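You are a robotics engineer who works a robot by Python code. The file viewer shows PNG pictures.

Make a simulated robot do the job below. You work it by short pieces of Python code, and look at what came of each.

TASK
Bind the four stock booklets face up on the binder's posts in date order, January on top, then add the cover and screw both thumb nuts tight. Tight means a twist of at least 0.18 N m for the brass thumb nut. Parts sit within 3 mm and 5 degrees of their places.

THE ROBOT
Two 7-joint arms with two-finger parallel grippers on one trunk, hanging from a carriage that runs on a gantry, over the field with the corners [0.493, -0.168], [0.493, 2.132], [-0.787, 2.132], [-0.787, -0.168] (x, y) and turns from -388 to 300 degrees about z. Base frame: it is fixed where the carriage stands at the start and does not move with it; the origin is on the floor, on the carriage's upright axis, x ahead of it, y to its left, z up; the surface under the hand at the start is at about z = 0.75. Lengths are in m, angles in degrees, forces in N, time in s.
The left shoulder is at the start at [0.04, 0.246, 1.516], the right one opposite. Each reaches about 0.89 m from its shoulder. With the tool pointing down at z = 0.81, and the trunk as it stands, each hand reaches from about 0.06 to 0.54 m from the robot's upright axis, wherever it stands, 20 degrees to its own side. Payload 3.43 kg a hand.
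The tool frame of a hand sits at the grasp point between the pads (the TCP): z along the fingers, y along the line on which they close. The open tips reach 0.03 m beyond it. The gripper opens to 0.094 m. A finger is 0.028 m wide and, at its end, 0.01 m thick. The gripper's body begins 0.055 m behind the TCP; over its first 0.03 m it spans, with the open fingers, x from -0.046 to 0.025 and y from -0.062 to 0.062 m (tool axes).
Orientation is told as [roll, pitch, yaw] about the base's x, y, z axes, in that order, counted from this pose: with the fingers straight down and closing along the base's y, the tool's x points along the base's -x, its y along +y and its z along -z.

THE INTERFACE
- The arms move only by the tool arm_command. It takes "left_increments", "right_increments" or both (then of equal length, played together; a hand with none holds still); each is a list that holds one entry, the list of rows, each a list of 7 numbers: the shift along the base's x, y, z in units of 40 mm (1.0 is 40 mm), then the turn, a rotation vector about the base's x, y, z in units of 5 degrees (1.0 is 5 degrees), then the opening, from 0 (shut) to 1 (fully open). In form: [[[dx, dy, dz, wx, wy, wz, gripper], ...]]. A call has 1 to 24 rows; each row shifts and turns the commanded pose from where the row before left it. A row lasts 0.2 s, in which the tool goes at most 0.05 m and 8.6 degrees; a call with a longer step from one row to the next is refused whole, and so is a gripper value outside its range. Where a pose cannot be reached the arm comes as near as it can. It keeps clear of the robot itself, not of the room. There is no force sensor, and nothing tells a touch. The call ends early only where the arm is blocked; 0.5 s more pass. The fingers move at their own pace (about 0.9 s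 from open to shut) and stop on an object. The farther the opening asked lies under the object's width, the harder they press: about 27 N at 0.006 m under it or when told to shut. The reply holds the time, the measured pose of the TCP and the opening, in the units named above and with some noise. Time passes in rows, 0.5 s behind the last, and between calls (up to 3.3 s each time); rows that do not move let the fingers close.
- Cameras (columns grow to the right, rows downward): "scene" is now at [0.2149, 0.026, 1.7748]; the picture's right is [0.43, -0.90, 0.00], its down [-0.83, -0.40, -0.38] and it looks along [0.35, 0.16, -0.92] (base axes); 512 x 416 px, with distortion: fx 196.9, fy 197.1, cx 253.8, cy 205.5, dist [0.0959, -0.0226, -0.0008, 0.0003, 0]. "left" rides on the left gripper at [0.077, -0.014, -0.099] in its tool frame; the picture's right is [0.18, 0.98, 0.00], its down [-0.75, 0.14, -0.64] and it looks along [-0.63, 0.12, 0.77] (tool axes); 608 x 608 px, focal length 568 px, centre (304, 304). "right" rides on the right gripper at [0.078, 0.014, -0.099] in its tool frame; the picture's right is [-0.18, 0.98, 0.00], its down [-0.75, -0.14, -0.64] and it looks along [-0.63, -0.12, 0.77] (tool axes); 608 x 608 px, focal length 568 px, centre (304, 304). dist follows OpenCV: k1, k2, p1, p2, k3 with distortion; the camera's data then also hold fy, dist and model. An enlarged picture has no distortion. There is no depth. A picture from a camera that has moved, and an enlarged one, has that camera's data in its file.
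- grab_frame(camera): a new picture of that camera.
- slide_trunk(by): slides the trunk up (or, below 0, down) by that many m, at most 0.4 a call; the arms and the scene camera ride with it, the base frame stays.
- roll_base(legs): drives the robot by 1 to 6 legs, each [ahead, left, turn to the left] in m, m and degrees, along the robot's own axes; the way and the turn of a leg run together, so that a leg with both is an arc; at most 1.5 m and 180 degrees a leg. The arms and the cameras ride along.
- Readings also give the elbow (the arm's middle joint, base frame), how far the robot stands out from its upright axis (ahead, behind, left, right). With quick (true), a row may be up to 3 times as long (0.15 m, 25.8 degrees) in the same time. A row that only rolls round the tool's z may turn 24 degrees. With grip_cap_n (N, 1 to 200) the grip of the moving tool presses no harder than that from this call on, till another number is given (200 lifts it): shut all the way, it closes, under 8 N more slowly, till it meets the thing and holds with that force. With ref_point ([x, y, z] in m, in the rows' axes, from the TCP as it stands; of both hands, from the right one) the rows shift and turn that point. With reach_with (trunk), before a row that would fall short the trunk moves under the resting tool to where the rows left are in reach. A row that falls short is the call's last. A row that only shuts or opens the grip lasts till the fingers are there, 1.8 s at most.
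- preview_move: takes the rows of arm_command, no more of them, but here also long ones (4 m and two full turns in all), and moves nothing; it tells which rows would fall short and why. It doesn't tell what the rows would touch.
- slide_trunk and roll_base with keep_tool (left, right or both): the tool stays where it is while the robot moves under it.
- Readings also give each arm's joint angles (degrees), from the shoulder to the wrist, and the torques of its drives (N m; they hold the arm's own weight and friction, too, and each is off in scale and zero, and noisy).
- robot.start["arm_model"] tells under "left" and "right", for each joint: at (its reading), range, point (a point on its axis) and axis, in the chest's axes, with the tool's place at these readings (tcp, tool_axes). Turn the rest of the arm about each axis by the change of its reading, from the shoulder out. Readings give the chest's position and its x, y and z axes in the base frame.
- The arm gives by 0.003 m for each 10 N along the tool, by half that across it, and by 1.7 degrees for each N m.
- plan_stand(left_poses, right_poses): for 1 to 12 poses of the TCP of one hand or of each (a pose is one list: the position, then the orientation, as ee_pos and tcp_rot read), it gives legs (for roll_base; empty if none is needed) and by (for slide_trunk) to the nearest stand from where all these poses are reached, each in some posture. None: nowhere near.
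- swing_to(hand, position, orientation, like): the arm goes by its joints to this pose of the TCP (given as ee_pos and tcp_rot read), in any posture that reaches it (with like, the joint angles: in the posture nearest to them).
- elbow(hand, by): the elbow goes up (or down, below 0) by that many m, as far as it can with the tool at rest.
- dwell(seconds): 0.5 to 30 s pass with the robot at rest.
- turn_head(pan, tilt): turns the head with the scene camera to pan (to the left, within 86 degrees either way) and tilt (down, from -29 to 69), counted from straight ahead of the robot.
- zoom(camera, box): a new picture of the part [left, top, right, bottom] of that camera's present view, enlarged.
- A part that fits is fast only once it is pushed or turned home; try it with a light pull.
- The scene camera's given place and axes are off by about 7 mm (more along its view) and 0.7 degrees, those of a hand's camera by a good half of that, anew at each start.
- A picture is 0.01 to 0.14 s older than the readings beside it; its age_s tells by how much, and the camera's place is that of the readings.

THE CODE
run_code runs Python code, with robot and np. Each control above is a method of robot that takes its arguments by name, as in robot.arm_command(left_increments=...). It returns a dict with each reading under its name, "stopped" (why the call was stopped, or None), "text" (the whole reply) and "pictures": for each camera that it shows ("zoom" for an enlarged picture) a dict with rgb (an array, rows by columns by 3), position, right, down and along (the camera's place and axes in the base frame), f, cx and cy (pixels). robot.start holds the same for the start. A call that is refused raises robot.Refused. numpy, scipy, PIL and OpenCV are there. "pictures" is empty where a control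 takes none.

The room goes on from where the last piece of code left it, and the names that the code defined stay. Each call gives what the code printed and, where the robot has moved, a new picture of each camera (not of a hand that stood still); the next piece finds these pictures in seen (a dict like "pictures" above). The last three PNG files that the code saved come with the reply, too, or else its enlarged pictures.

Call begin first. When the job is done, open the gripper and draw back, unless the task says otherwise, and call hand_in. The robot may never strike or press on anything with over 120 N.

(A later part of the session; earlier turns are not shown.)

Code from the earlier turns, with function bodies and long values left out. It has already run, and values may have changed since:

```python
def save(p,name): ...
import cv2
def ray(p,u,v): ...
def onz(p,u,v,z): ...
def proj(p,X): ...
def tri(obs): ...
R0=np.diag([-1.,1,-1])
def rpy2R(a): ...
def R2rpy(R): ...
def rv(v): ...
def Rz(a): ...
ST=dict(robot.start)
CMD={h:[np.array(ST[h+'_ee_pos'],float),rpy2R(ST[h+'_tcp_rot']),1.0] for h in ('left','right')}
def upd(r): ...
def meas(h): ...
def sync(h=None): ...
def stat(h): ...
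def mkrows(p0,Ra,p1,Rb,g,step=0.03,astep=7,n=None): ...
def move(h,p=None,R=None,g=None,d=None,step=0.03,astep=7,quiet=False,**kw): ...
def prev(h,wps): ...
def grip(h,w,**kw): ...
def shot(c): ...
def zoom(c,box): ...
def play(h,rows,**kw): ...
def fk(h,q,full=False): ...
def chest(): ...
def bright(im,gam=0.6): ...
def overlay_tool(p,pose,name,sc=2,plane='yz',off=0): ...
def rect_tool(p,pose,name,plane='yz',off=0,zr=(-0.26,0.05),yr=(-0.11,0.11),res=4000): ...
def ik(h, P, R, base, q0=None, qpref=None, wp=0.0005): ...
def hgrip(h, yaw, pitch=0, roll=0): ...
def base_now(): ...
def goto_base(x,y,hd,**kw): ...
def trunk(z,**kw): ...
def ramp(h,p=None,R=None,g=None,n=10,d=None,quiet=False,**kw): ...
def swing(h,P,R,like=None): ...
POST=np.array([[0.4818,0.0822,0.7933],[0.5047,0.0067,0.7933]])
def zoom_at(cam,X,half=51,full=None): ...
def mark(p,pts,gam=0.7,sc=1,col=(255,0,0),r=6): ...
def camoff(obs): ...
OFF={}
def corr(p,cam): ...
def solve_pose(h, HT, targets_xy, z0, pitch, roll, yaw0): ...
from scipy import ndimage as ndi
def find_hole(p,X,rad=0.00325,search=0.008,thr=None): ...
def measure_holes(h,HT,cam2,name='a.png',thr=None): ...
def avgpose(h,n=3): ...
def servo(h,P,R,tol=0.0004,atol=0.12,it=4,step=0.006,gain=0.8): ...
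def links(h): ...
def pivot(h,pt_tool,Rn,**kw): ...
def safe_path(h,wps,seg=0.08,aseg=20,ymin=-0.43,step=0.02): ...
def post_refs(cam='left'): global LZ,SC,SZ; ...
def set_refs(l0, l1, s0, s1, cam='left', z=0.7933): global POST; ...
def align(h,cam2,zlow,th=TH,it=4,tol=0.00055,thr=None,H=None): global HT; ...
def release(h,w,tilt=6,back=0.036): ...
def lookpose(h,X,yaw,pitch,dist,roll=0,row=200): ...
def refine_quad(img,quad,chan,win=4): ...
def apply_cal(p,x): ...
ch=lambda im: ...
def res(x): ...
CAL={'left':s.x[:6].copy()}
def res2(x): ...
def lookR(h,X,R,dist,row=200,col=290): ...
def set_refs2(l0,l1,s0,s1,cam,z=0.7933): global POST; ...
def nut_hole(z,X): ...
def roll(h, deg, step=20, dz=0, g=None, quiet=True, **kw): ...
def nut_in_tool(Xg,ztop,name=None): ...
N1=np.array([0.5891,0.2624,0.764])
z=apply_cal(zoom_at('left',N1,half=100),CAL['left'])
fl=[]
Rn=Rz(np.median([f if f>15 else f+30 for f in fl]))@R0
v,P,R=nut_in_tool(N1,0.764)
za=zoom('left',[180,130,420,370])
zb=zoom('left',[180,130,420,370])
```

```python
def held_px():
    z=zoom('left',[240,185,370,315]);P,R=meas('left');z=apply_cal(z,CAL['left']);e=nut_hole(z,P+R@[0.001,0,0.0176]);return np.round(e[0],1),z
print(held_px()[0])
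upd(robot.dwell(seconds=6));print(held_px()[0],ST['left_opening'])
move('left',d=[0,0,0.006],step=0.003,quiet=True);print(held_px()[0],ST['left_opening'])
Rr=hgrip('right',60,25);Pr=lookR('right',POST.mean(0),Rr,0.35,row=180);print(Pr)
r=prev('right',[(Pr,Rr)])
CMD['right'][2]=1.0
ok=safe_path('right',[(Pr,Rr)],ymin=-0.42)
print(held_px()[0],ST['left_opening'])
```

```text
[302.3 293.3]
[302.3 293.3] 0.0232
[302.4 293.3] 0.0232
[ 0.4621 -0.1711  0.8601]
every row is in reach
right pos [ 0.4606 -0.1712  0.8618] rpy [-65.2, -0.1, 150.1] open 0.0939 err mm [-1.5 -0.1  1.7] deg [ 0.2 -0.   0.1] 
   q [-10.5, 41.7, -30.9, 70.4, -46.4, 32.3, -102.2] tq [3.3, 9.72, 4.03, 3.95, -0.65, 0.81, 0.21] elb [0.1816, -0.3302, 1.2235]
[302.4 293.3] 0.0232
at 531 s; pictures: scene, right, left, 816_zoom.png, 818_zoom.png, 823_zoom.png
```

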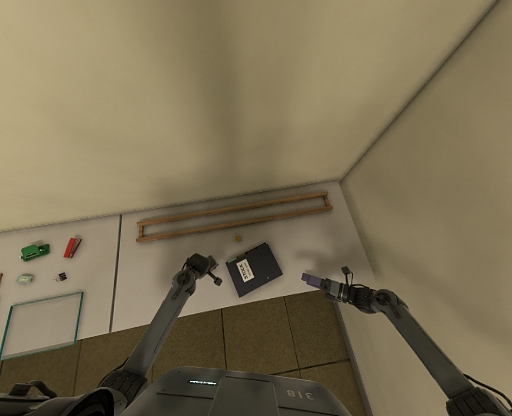

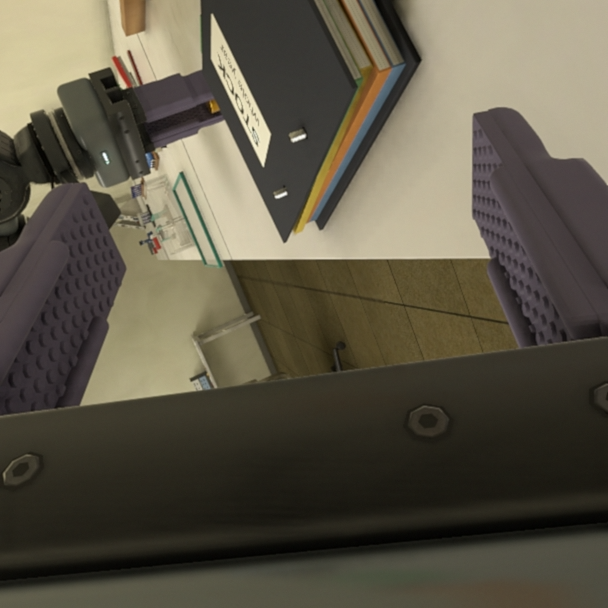

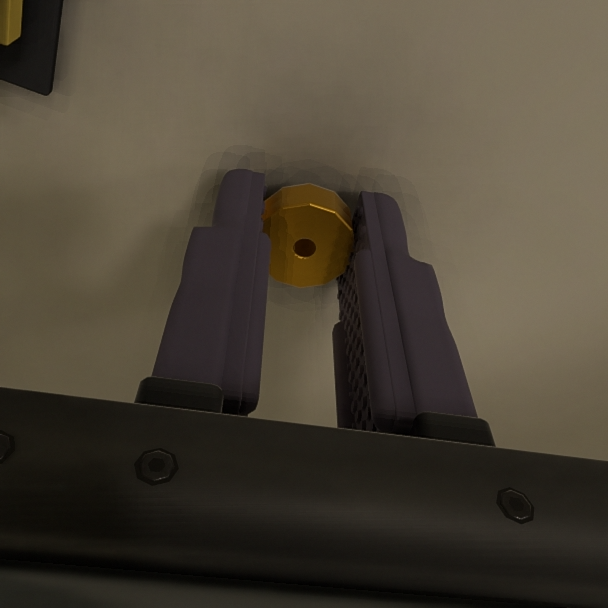

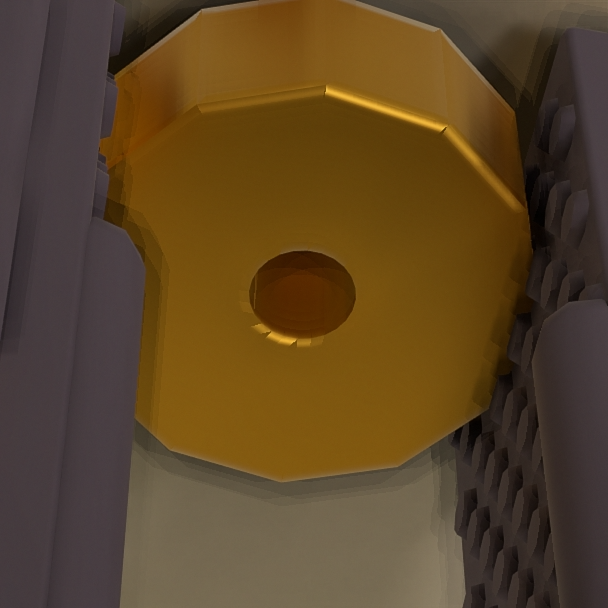

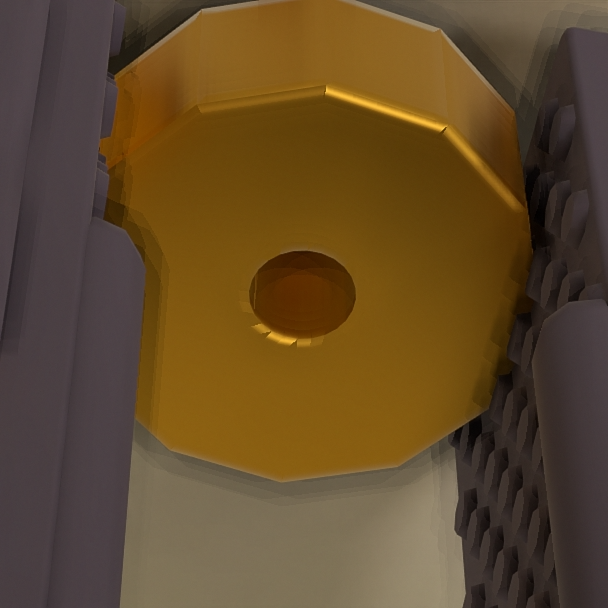

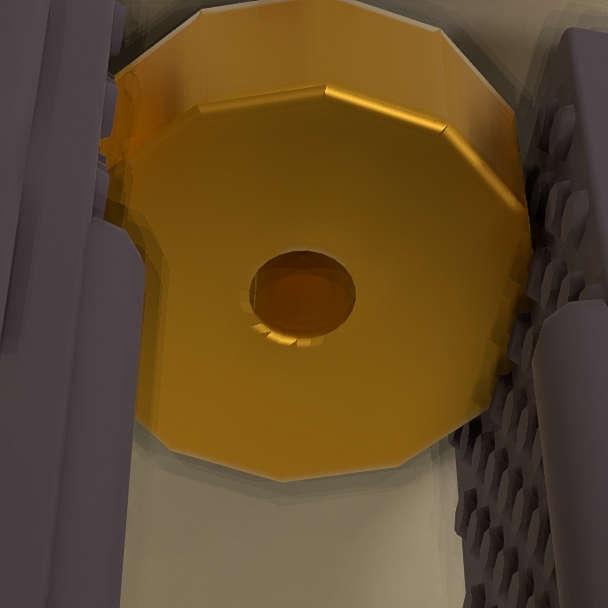

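```python
move('left',d=[0,0,0.065],step=0.012,quiet=True)
ok=safe_path('left',[([POST[0][0],POST[0][1],0.856],CMD['left'][1])],seg=0.3,step=0.015)
px,z=held_px();P,R=meas('left');o,d=ray(z,px[0]+.5,px[1]+.5);ot,dt=R.T@(o-P),R.T@d;NT=ot+dt*(0.0176-ot[2])/dt[2];print('nut in tool',NT*1e3,px)
PV=[];ims=[]
for a in [0,-90]:
    if a: roll('left',a,step=12)
    P,R=avgpose('left',2);z=apply_cal(zoom_at('left',POST[0],half=51),CAL['left']);PV.append((z,P,R));ims.append(mark(z,[POST[0]]))
save(np.hstack(ims),'a.png');stat('left')
zr=zoom_at('right',POST[0]+[0,0,0.02],half=60);save(bright(zr['rgb'],0.7),'b.png')
```

```text
left pos [0.4834 0.0795 0.8574] rpy [-0.2, 0.2, 28.0] open 0.0232 err mm [ 1.3 -2.2  1.4] deg [-0.3  0.   0.1] 
   q [-11.9, 10.3, -52.3, 93.1, 14.0, -77.1, 82.1] tq [1.56, -4.4, -0.25, 9.46, 0.23, -0.01, -0.09] elb [0.3407, 0.3953, 1.1553]
nut in tool [ 3.6061  1.7748 17.6   ] [302.7 293.7]
left pos [0.4819 0.0816 0.8583] rpy [0.0, 0.1, 117.8] open 0.0232 err mm [-0.2 -0.1  2.3] deg [-0.1 -0.1 -0.1] 
   q [-19.4, -3.7, -44.1, 89.0, 51.8, -69.6, 124.4] tq [0.92, -7.85, -2.5, 8.63, 0.29, -0.1, -0.05] elb [0.283, 0.3274, 1.1655]
at 541 s; pictures: scene, left, a.png, b.png
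```

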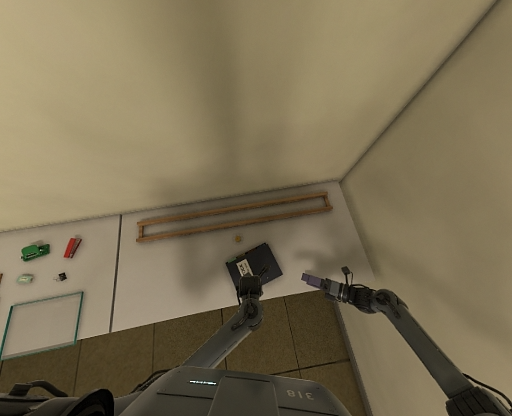

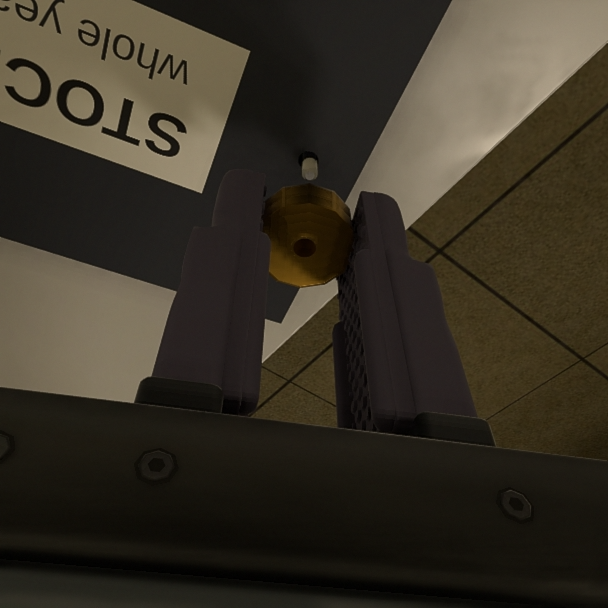

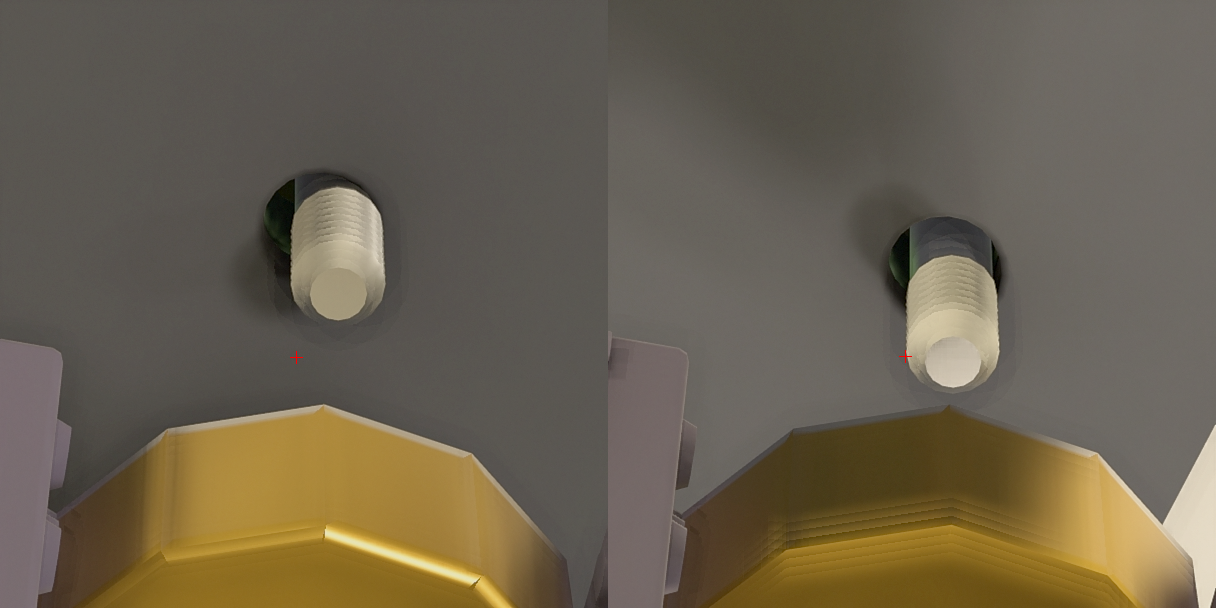

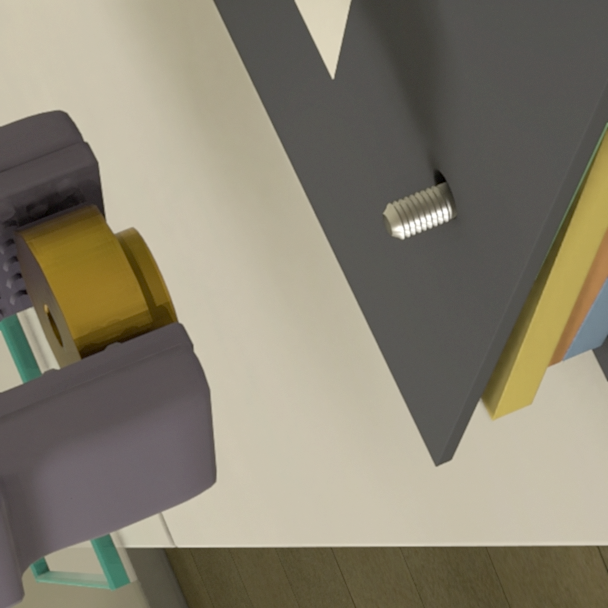

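```python
print(onz(PV[0][0],338.5+.5,293.5+.5,0.7933),onz(PV[1][0],953-608+.5,362+.5,0.7933))
print(tri([(PV[0][0],339,294),(PV[1][0],345.5,362.5)]))
def held_nut(zt=0.0176):
    P,R=avgpose('left',2);px,z=held_px();o,d=ray(z,px[0]+.5,px[1]+.5);ot,dt=R.T@(o-P),R.T@d
    return ot+dt*(zt-ot[2])/dt[2],px
print(held_nut())
for a in [90,90,90]:
    roll('left',a,step=12)
    P,R=avgpose('left',2);z=apply_cal(zoom_at('left',POST[0],half=51),CAL['left']);PV.append((z,P,R));print(P,R2rpy(R),ST['left_joint angles'])
save(np.hstack([mark(p[0],[POST[0]])[100:500,100:500] for p in PV[2:]]),'a.png')
print(held_nut())
```

```text
[0.4779 0.0812 0.7933] [0.4798 0.0804 0.7933]
(array([0.4789, 0.0818, 0.7904]), [array([-3.6, -4. ]), array([-3.6,  3.5])])
(array([0.0053, 0.0046, 0.0176]), array([395. , 291.4]))
[0.4817 0.0812 0.8585] [-0.1   0.15 28.1 ] [-11.9, 10.3, -52.6, 93.1, 14.5, -77.2, 81.9]
[0.4821 0.0813 0.8578] [ -0.1   0.2 -61.9] [-2.0, 15.3, -55.9, 91.6, -30.2, -76.1, 39.3]
[0.4816 0.0812 0.858 ] [  -0.2    0.2 -152. ] [18.0, 16.8, -76.1, 87.5, -58.0, -64.5, -6.3]
(array([0.002 , 0.0001, 0.0176]), array([301.8, 293.6]))
at 552 s; pictures: scene, left, a.png
```

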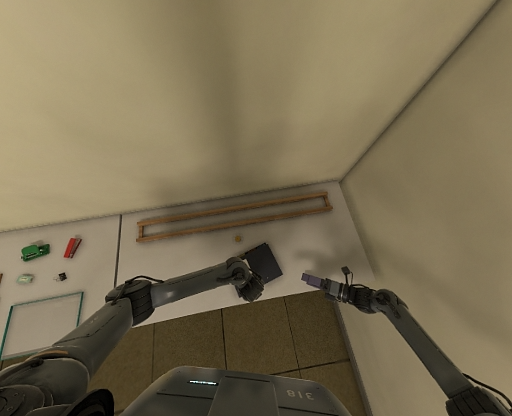

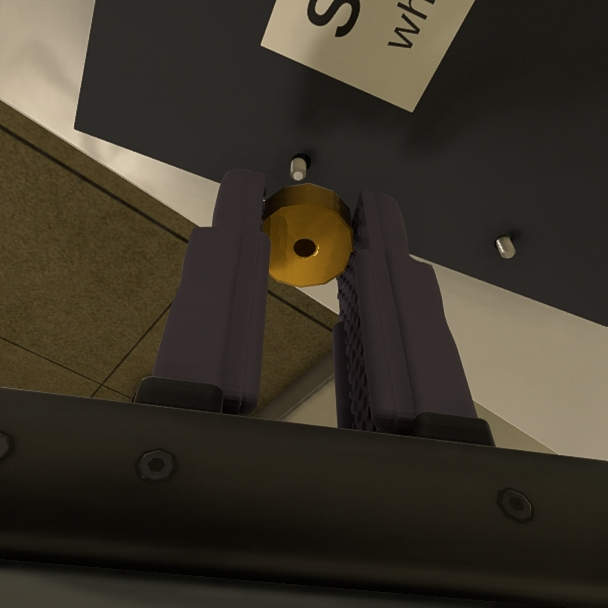

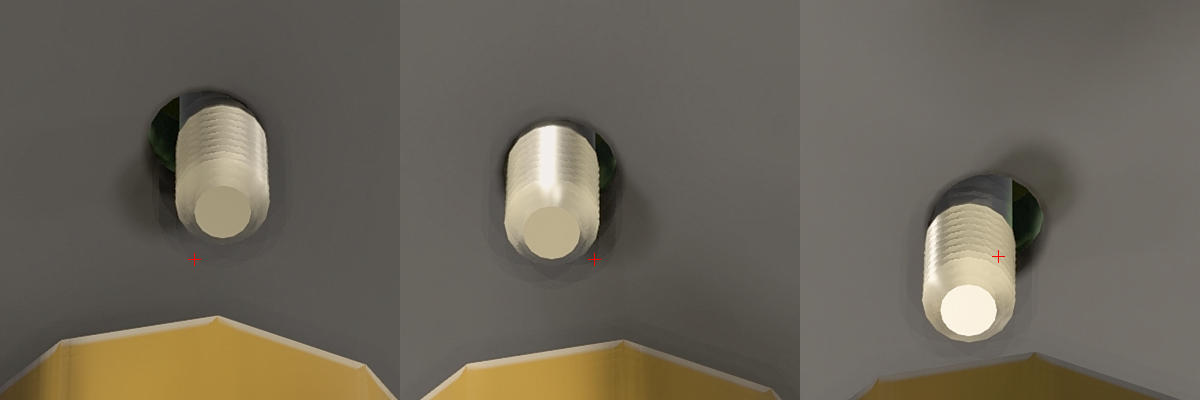

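```python
pp=[(339,294),(345.5,362.5),(323.5,311.5),(252.5,332.5),(269.5,410.5)]
X,res_=tri([(v[0],*u) for v,u in zip(PV,pp)]);print(X,res_)
print([np.round(onz(v[0],*u,X[2])-X,4) for v,u in zip(PV,pp)])
P0=X.copy()
move('left',p=CMD['left'][0]+[P0[0]-0.4817,P0[1]-0.0812,-0.02],step=0.006,quiet=True)
ims=[];RV=[]
for a in [-30,-30,-150,-30]:
    roll('left',a,step=12);P,R=avgpose('left',2);print(P,np.round(R2rpy(R),1))
    zr=zoom_at('right',P0+[0,0,0.012],half=51);RV.append((zr,P,R));ims.append(bright(zr['rgb'],0.7))
save(np.vstack([np.hstack(ims[:2]),np.hstack(ims[2:])]),'a.png')
```

```text
[0.479  0.0812 0.7927] [array([-14.6,   9.6]), array([ 2.9, 12.9]), array([-1.1, -6. ]), array([-10.9,  -5. ]), array([  0.2, -11.9])]
[array([-0.0009,  0.0002,  0.    ]), array([ 0.0006, -0.0005,  0.    ]), array([0.0002, 0.0003, 0.    ]), array([0.0006, 0.0001, 0.    ]), array([-0.0006, -0.0004,  0.    ])]
[0.4784 0.0805 0.8352] [  -0.5    0.2 -122.2]
[0.4792 0.0814 0.8364] [  0.    0.1 -92. ]
[0.4783 0.0799 0.8369] [-0.2 -0.1 57.9]
[0.478  0.0811 0.8361] [-0.1  0.2 87.8]
at 564 s; pictures: scene, left, a.png
```

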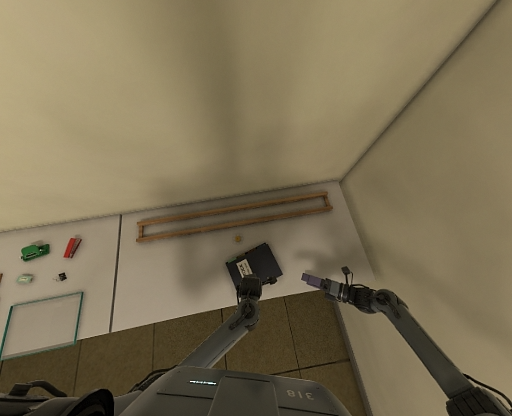

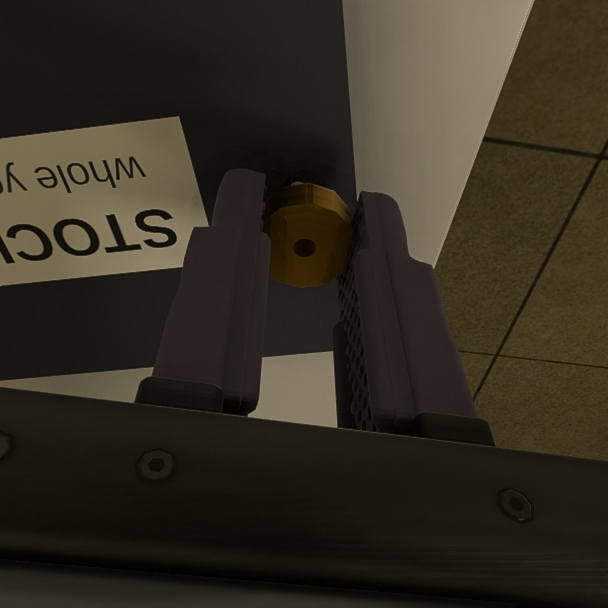

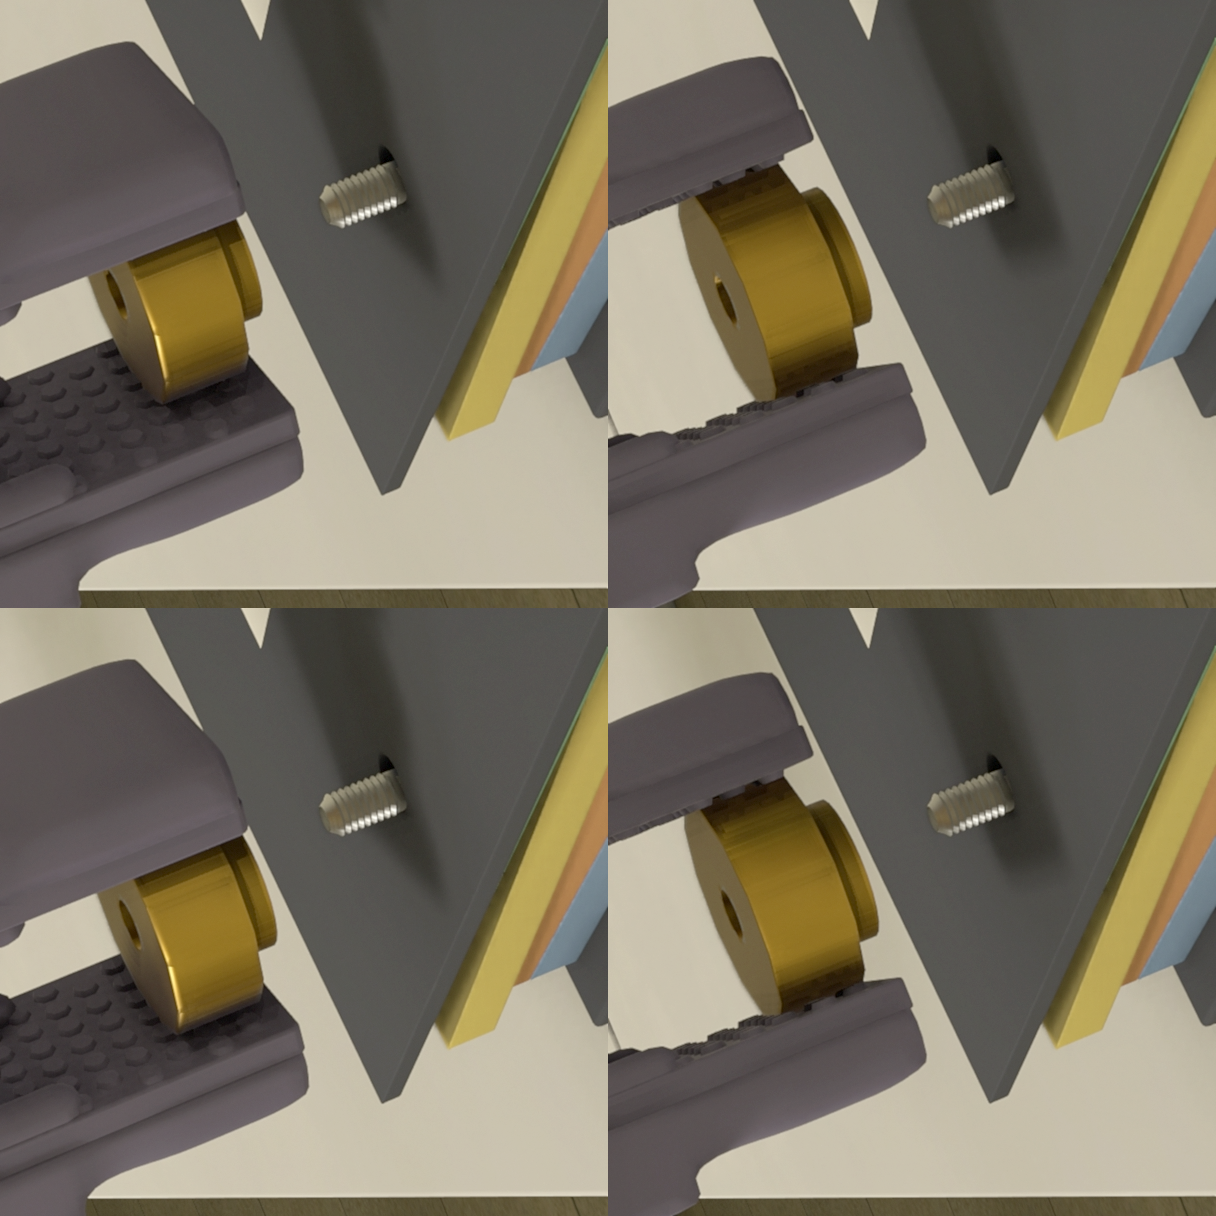

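```python
EX=np.array([0.0014,0,0])
Rn=Rz(88)@R0
tgt=P0-Rn@EX;tgt[2]=0.8278
P,R=servo('left',tgt,Rn,it=5,tol=0.0005,atol=0.25,step=0.003)
def side(X,name=None,half=51):
    zr=zoom_at('right',X,half=half);im=bright(zr['rgb'],0.7)
    if name: save(im,name)
    return zr,im
zr,im=side(P0+[0,0,0.006],'a.png');print(held_px()[0],ST['left_joint torques'])
```

```text
servo 4 err mm [-1.   -0.57  0.9 ] deg [-0.3   0.01 -0.3 ] cmd-meas [ 1.2  1.3 -0.2]
[301.9 292.4] [1.06, -8.08, -2.43, 8.51, 0.3, -0.08, -0.04]
at 572 s; pictures: scene, left, a.png
```

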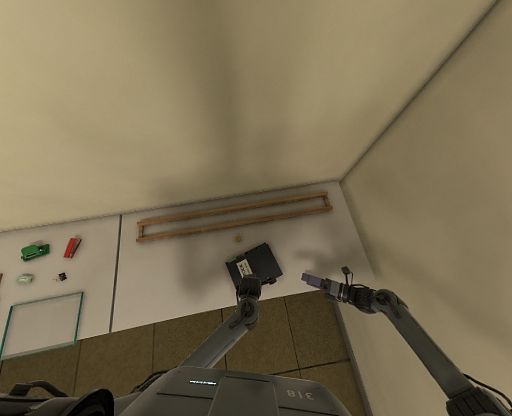

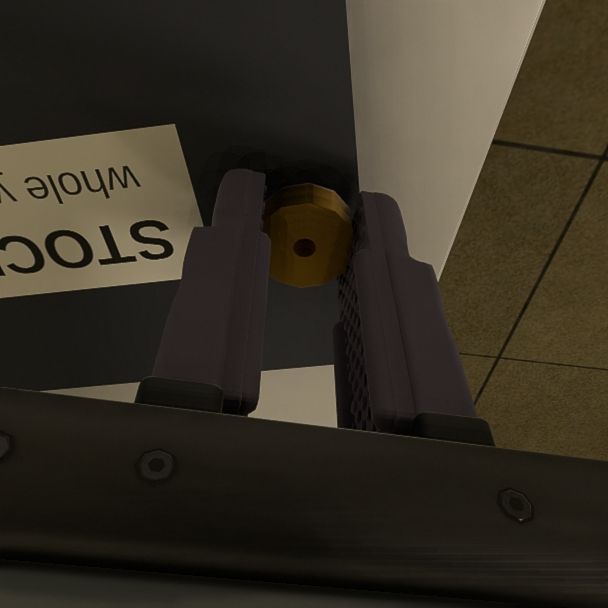

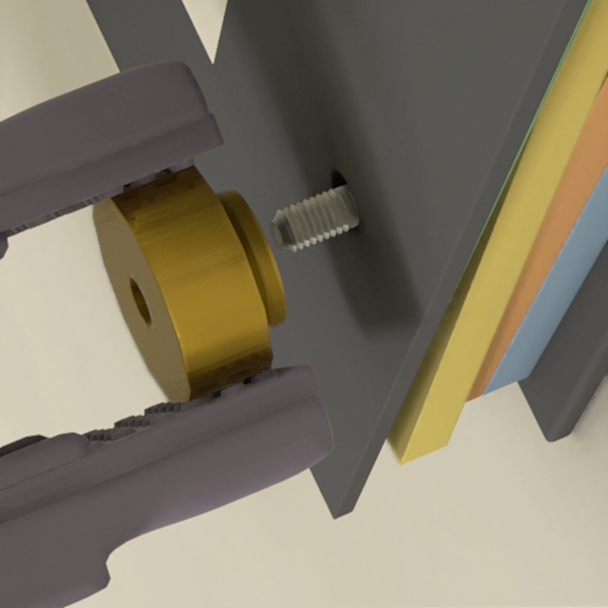

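```python
OFF['right'],_=camoff([(zr,279.5,235.5,P0)])
def nut_side(Pp,zt_guess,name='a.png'):
    zr,im=side(Pp+[0,0,0.006]);c=corr(zr,'right');u=proj(c,[Pp[0],Pp[1],zt_guess])
    g=cv2.GaussianBlur(zr['rgb'].astype(np.float32),(0,0),1.2)[...,0]
    yy,xx=np.mgrid[:608,:608];dd=np.hypot(xx-u[0],yy-u[1]);b=zr['rgb'].astype(float)
    brass=(b[...,2]<0.62*b[...,0])
    ref=np.median(g[(dd<40)&brass]);m=ndi.binary_opening((g<0.78*ref)&(dd<48),iterations=1);lab,n=ndi.label(m);best=None
    for i in range(1,n+1):
        mm=lab==i
        if not 200<mm.sum()<1500: continue
        cnt=max(cv2.findContours(mm.astype(np.uint8),cv2.RETR_EXTERNAL,cv2.CHAIN_APPROX_NONE)[0],key=len)
        hull=np.zeros(m.shape,np.uint8);cv2.fillConvexPoly(hull,cv2.convexHull(cnt),1);cy,cx=ndi.center_of_mass(hull)
        s=np.hypot(cx-u[0],cy-u[1])
        if best is None or s<best[0]: best=(s,cx,cy)
    im=np.ascontiguousarray(im)
    a,b2=proj(c,Pp+[0,0,0.03]),proj(c,Pp-[0,0,0.012]);cv2.line(im,tuple(int(round(t)) for t in a),tuple(int(round(t)) for t in b2),(255,0,0),1)
    if best is None: save(im,name);return None
    cv2.drawMarker(im,(int(round(best[1])),int(round(best[2]))),(0,255,0),cv2.MARKER_CROSS,10,1);save(im,name)
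    o,d=ray(c,best[1]+.5,best[2]+.5);hdir=Pp-o;hdir[2]=0;hdir/=np.linalg.norm(hdir);X=o+d*((Pp-o)@hdir)/(d@hdir)
    return X-Pp
for k in range(5):
    P,R=avgpose('left',2);e=nut_side(P0,P[2]-0.0176);er=P+R@EX-P0
    print('img',np.round(e*1e3,2),'reading',np.round(er*1e3,2))
    corr_=np.array([-e[0],-er[1],0])
    if abs(corr_[0])<0.00045 and abs(corr_[1])<0.0006: break
    move('left',d=corr_*0.7,quiet=True)
```

```text
img [-1.14  0.02 17.46] reading [-1.05 -0.52 36.03]
img [-0.17  0.   17.29] reading [ 1.25 -0.17 35.03]
at 575 s; pictures: scene, a.png
```

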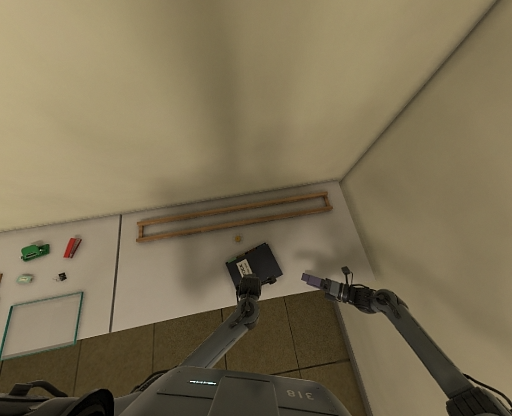

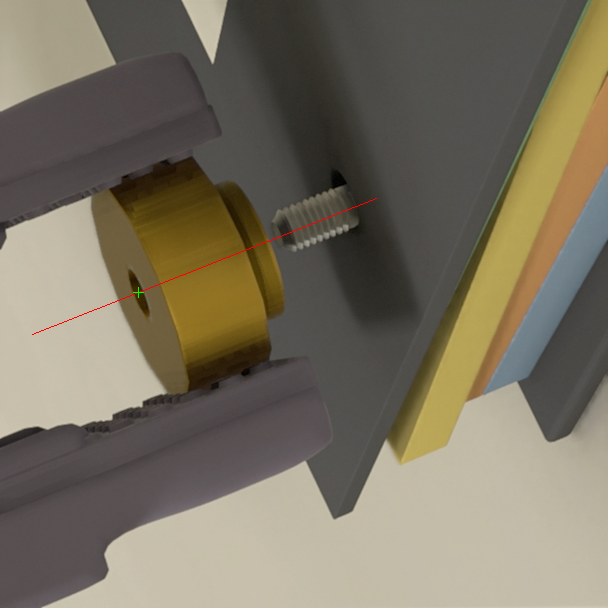

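```python
zt=e[2];z0=CMD['left'][0][2];h0=zt
for k in range(9):
    move('left',d=[0,0,-0.001],quiet=True);upd(robot.dwell(seconds=0.5))
    e=nut_side(P0,P0[2]+zt);zt=e[2]
    print('cmd %.1f'%((CMD['left'][0][2]-z0)*1e3),'nut top %.2f lat %.2f'%(zt*1e3,e[0]*1e3),'lag %.2f'%((zt-h0-(CMD['left'][0][2]-z0))*1e3),held_px()[0],ST['left_joint torques'])
    if zt-h0-(CMD['left'][0][2]-z0)>0.0016: break
nut_side(P0,P0[2]+zt)
```

```text
cmd -1.0 nut top 16.16 lat -0.21 lag -0.14 [302.  291.9] [0.86, -7.69, -2.23, 8.36, 0.3, -0.13, -0.06]
cmd -2.0 nut top 15.01 lat -0.35 lag -0.29 [302.  292.8] [0.91, -7.65, -2.44, 8.46, 0.31, -0.11, -0.07]
cmd -3.0 nut top 14.99 lat -0.30 lag 0.70 [301.8 292.8] [0.96, -7.76, -2.36, 8.48, 0.33, -0.11, -0.06]
cmd -4.0 nut top 14.02 lat -0.97 lag 0.73 [302. 293.] [0.62, -7.82, -2.49, 8.44, 0.27, -0.18, -0.09]
cmd -5.0 nut top 12.51 lat -0.44 lag 0.22 [301.9 293.1] [0.28, -8.46, -2.66, 8.26, 0.28, -0.21, -0.06]
cmd -6.0 nut top 12.54 lat -0.43 lag 1.24 [301.9 293.1] [0.6, -8.26, -2.56, 8.02, 0.25, -0.26, -0.03]
cmd -7.0 nut top 11.34 lat -0.43 lag 1.05 [302.  293.2] [0.71, -7.86, -2.44, 8.53, 0.25, -0.15, -0.07]
cmd -8.0 nut top 10.22 lat -0.62 lag 0.92 [301.9 293.1] [0.88, -7.73, -2.39, 8.33, 0.29, -0.07, -0.06]
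cmd -9.0 nut top 9.08 lat -0.44 lag 0.79 [302.1 293.1] [0.98, -7.74, -2.5, 8.53, 0.28, -0.1, -0.07]
at 583 s; pictures: scene, left, a.png
```

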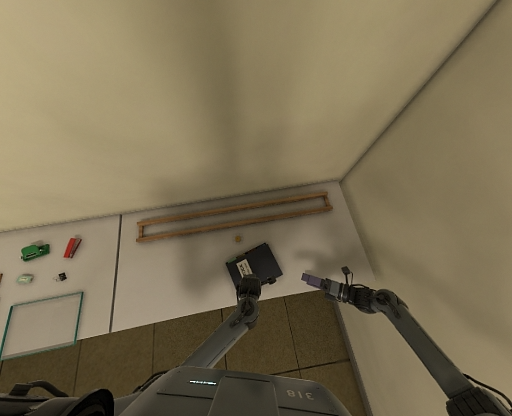

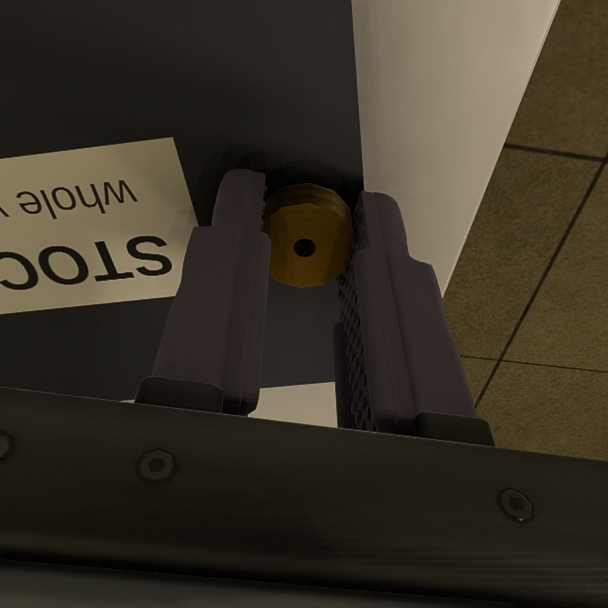

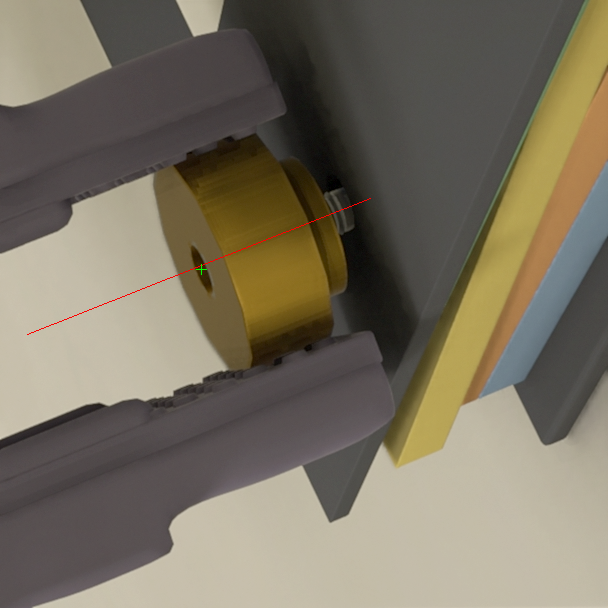

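```python
for k in range(6):
    move('left',d=[0,0,-0.001],quiet=True);upd(robot.dwell(seconds=0.5))
    e=nut_side(P0,P0[2]+zt);zt=e[2]
    print('cmd %.1f'%((CMD['left'][0][2]-z0)*1e3),'nut top %.2f lat %.2f'%(zt*1e3,e[0]*1e3),'lag %.2f'%((zt-h0-(CMD['left'][0][2]-z0))*1e3),held_px()[0],ST['left_joint torques'],ST['left_ee_pos'])
    if zt-h0-(CMD['left'][0][2]-z0)>0.002: break
nut_side(P0,P0[2]+zt)
```

```text
cmd -10.0 nut top 8.21 lat -0.46 lag 0.91 [302.1 292.4] [1.07, -8.32, -2.61, 8.31, 0.2, -0.07, -0.08] [0.4787, 0.0829, 0.8195]
cmd -11.0 nut top 8.23 lat -0.36 lag 1.93 [302.2 292.4] [0.79, -7.48, -2.17, 7.91, 0.16, 0.01, -0.06] [0.4787, 0.0829, 0.8195]
cmd -12.0 nut top 8.13 lat -0.40 lag 2.84 [302.1 292.4] [0.72, -6.35, -1.79, 6.48, 0.06, 0.21, -0.07] [0.4787, 0.0829, 0.8194]
at 585 s; pictures: scene, a.png
```

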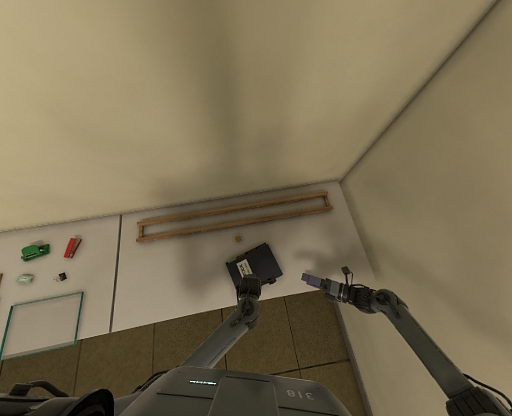

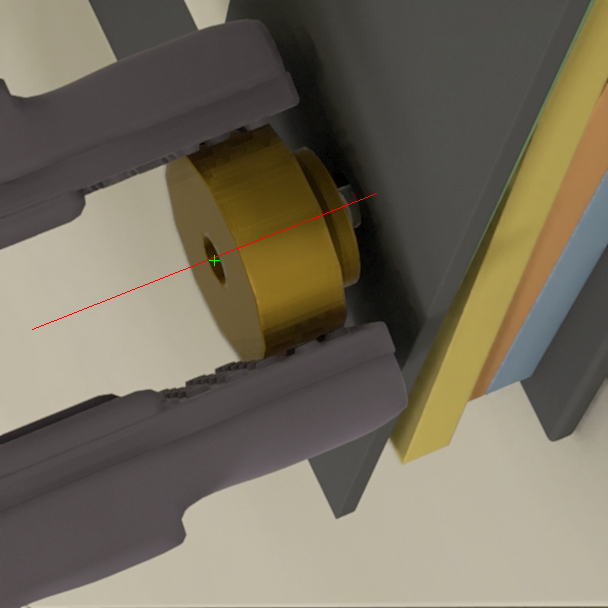

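```python
def screw(h,deg,ex,dz=0,step=7.5):
    p,R,g=CMD[h];n=max(1,int(np.ceil(abs(deg)/step)));rows=[];pc,Rc_=p.copy(),R.copy();X=p+R@ex
    for i in range(1,n+1):
        Rn=Rz(-deg*i/n)@R;pn=X-Rn@ex+[0,0,dz*i/n]
        rows.append([*map(float,(pn-pc)/0.04),0.,0.,float(-deg/n/5),float(g)]);pc=pn
    CMD[h]=[pc,Rn,g];return play(h,rows)
def yaw_of(R): return R2rpy(R)[2]
def log(h='left'):
    P,R=meas(h);dy=(yaw_of(R)-yaw_of(CMD[h][1])+180)%360-180
    print('yaw %.1f lag %.1f'%(yaw_of(R),dy),'P',P,'cmd-P',np.round((CMD[h][0]-P)*1e3,1),'open',ST[h+'_opening'],'q7 %.0f'%ST[h+'_joint angles'][6],'tq',ST[h+'_joint torques'])
move('left',d=[0,0,0.0006],quiet=True);log()
for k in range(6):
    r=screw('left',30,EX,dz=-0.00008);log()
    if r.get('bad') or abs(ST['left_joint torques'][6]+0.06)>0.2: break
e=nut_side(P0,P0[2]+zt);print(e*1e3 if e is not None else None,held_px()[0])
```

```text
yaw 87.7 lag 0.1 P [0.4787 0.0829 0.8194] cmd-P [ 1.3  0.8 -2.3] open 0.0232 q7 103 tq [0.72, -6.54, -1.94, 6.48, 0.07, 0.22, -0.08]
yaw 57.6 lag 0.0 P [0.4793 0.0838 0.8198] cmd-P [ 1.4 -0.3 -2.8] open 0.0232 q7 91 tq [1.39, -4.61, -1.22, 7.11, 0.43, -0.08, -0.11]
yaw 27.8 lag 0.2 P [0.4806 0.0821 0.8176] cmd-P [ 0.6  0.9 -0.7] open 0.0232 q7 77 tq [0.96, -3.47, -1.14, 6.96, 0.14, -0.29, -0.13]
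yaw -2.4 lag 0.0 P [0.4812 0.0817 0.8195] cmd-P [ 0.1  0.5 -2.7] open 0.0232 q7 66 tq [1.53, -3.45, 0.3, 7.52, 0.12, -0.58, -0.15]
yaw -32.0 lag 0.4 P [0.4804 0.0786 0.819 ] cmd-P [ 0.7  3.  -2.3] open 0.0232 q7 52 tq [2.35, -2.34, 0.3, 6.77, 0.28, 0.07, -0.08]
yaw -62.1 lag 0.3 P [0.4791 0.0793 0.8187] cmd-P [ 1.5  1.8 -2. ] open 0.0232 q7 38 tq [3.33, -0.97, 1.21, 6.45, 0.31, -0.23, -0.07]
yaw -92.3 lag 0.1 P [0.4793 0.0787 0.8191] cmd-P [ 0.6  2.2 -2.5] open 0.0232 q7 24 tq [4.27, -1.04, 2.16, 6.84, 0.19, -0.35, -0.07]
[-0.7405  0.0144  7.758 ] [302.5 293. ]
at 593 s; pictures: scene, left, a.png
```

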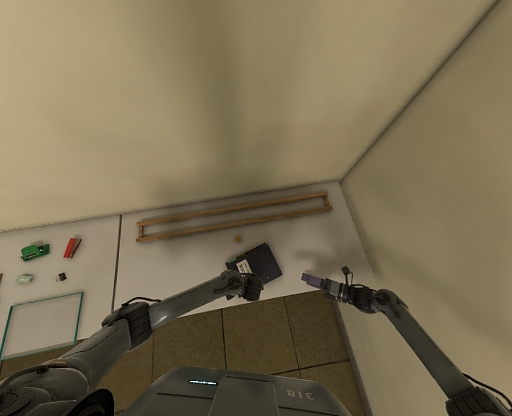

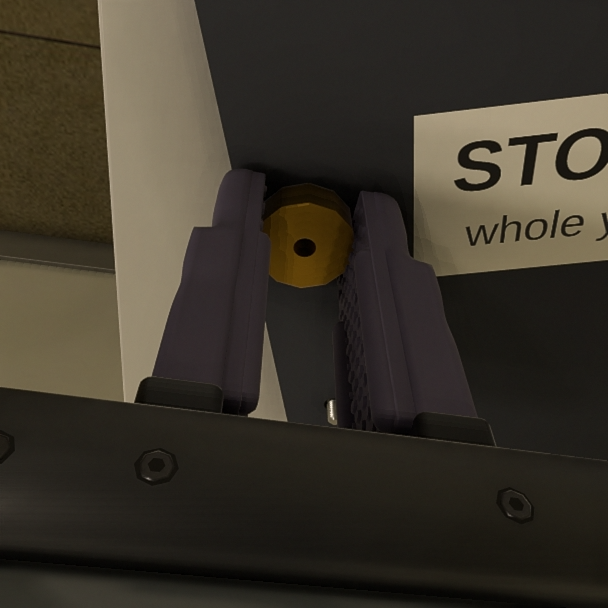

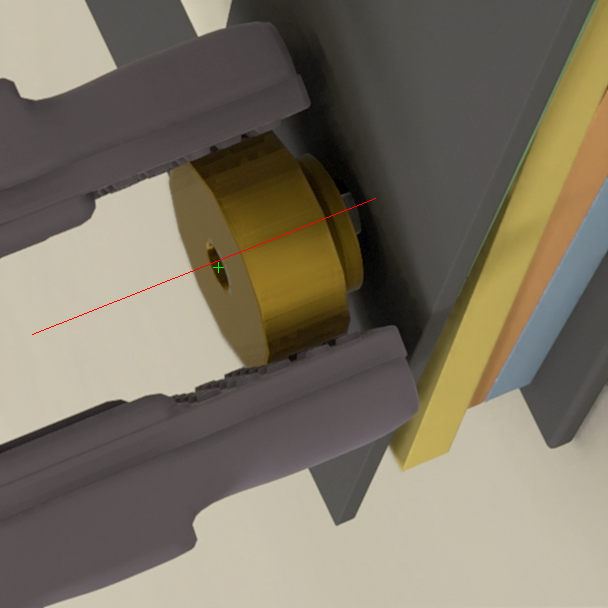

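```python
TOT=180
for k in range(6):
    r=screw('left',30,EX,dz=-0.00007);log();TOT+=30
    if r.get('bad') or abs(ST['left_joint torques'][6]+0.06)>0.2 or ST['left_joint angles'][6]<-150: break
stat('left')
e=nut_side(P0,P0[2]+0.0075);print(e*1e3 if e is not None else None,held_px()[0],TOT)
```

```text
yaw -122.5 lag -0.1 P [0.4779 0.0795 0.8198] cmd-P [ 1.3  1.6 -3.3] open 0.0232 q7 10 tq [5.03, -1.24, 2.58, 6.18, 0.01, -0.43, -0.13]
yaw -152.6 lag -0.2 P [0.4771 0.0794 0.8179] cmd-P [ 1.6  2.3 -1.5] open 0.0232 q7 -7 tq [6.16, -1.78, 3.28, 6.24, 0.09, -0.3, -0.09]
yaw 177.6 lag 0.0 P [0.4776 0.0814 0.8182] cmd-P [ 0.9  1.  -1.8] open 0.0232 q7 -26 tq [6.91, -2.99, 4.16, 5.9, 0.24, -0.15, -0.1]
yaw 147.8 lag 0.2 P [0.4781 0.0827 0.8188] cmd-P [ 0.7  0.4 -2.5] open 0.0232 q7 -46 tq [7.8, -2.73, 4.28, 5.3, 0.12, -0.26, -0.11]
yaw 117.7 lag 0.1 P [0.4787 0.0819 0.8185] cmd-P [ 0.6  1.6 -2.3] open 0.0232 q7 -68 tq [8.11, -4.39, 4.99, 5.47, 0.36, -0.04, -0.1]
yaw 87.4 lag -0.2 P [0.4789 0.0826 0.819 ] cmd-P [ 1.1  1.1 -2.8] open 0.0232 q7 -91 tq [8.29, -4.52, 5.14, 4.64, 0.53, -0.09, -0.08]
left pos [0.4789 0.0826 0.819 ] rpy [0.0, 0.1, 87.4] open 0.0232 err mm [-1.1 -1.1  2.8] deg [-0.1 -0.2 -0.2] 
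   q [49.2, 3.7, -126.1, 81.4, -45.6, -35.0, -90.9] tq [8.29, -4.52, 5.14, 4.64, 0.53, -0.09, -0.08] elb [0.617, 0.2789, 1.2534]
[-0.3766  0.0073  7.4982] [302.2 292.7] 360
at 600 s; pictures: scene, left, a.png
```

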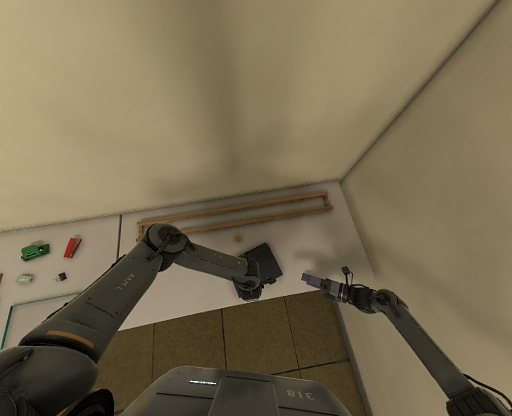

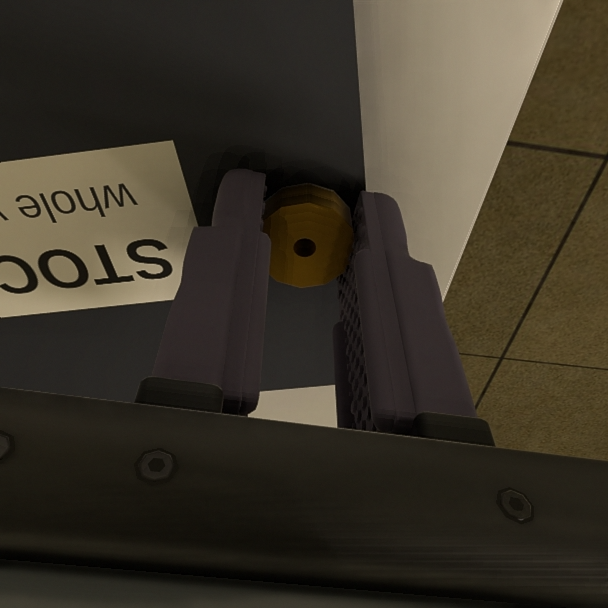

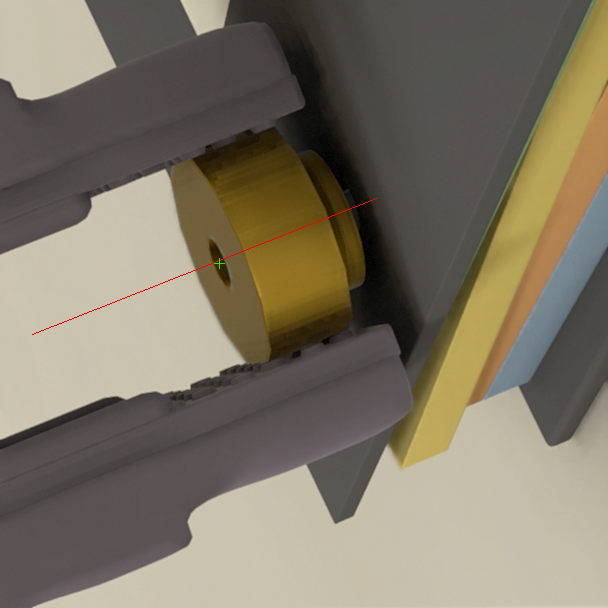

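```python
def regrip(Pp,ztop,back=360,cap=20,name='a.png'):
    move('left',d=[0,0,0.002],quiet=True)
    move('left',g=0.46,quiet=True)
    r=roll('left',-back,step=15)
    if r.get('bad'): return None
    for k in range(4):
        P,R=avgpose('left',1)
        z=apply_cal(zoom_at('left',[Pp[0],Pp[1],Pp[2]+ztop],half=70),CAL['left']);el=nut_hole(z,np.array([Pp[0],Pp[1],Pp[2]+ztop]));X=onz(z,el[0][0]+.5,el[0][1]+.5,Pp[2]+ztop)
        v=R.T@(X-P)-[0.0006,0,0];print(' nut in tool',np.round(v*1e3,2),'dia %.1f'%(max(el[1])/z['f']*np.linalg.norm(X-z['position'])*1e3))
        if np.hypot(v[0],v[1])<0.0008 and abs(v[2]-0.018)<0.001 or k==3 or np.hypot(v[0],v[1])>0.006: break
        move('left',d=R@(v-[0,0,0.018])*0.75,quiet=True)
    im=z['rgb'].copy();cv2.ellipse(im,el,(0,255,0),1);save(bright(im,0.7),'b.png')
    e=nut_side(Pp,Pp[2]+ztop,name);print(' side',None if e is None else np.round(e*1e3,2));stat('left')
    return v
v=regrip(P0,0.0075)
```

```text
nut in tool [ 1.55  1.39 18.63] dia 5.5
 nut in tool [ 1.03  0.04 18.13] dia 5.7
 nut in tool [-2.64 -0.6  18.42] dia 5.7
 nut in tool [ 0.44 -1.98 17.33] dia 5.6
 side [-0.55  0.01  7.46]
left pos [0.4771 0.0818 0.8175] rpy [0.1, 0.1, 87.7] open 0.0436 err mm [-2.3 -2.   0.2] deg [-0.1 -0.1  0.1] 
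   q [-20.1, -5.6, -39.0, 82.0, 40.3, -64.0, 101.3] tq [0.93, -8.4, -2.37, 8.18, 0.34, -0.1, -0.08] elb [0.276, 0.3189, 1.1662]
at 610 s; pictures: scene, left, b.png, a.png
```

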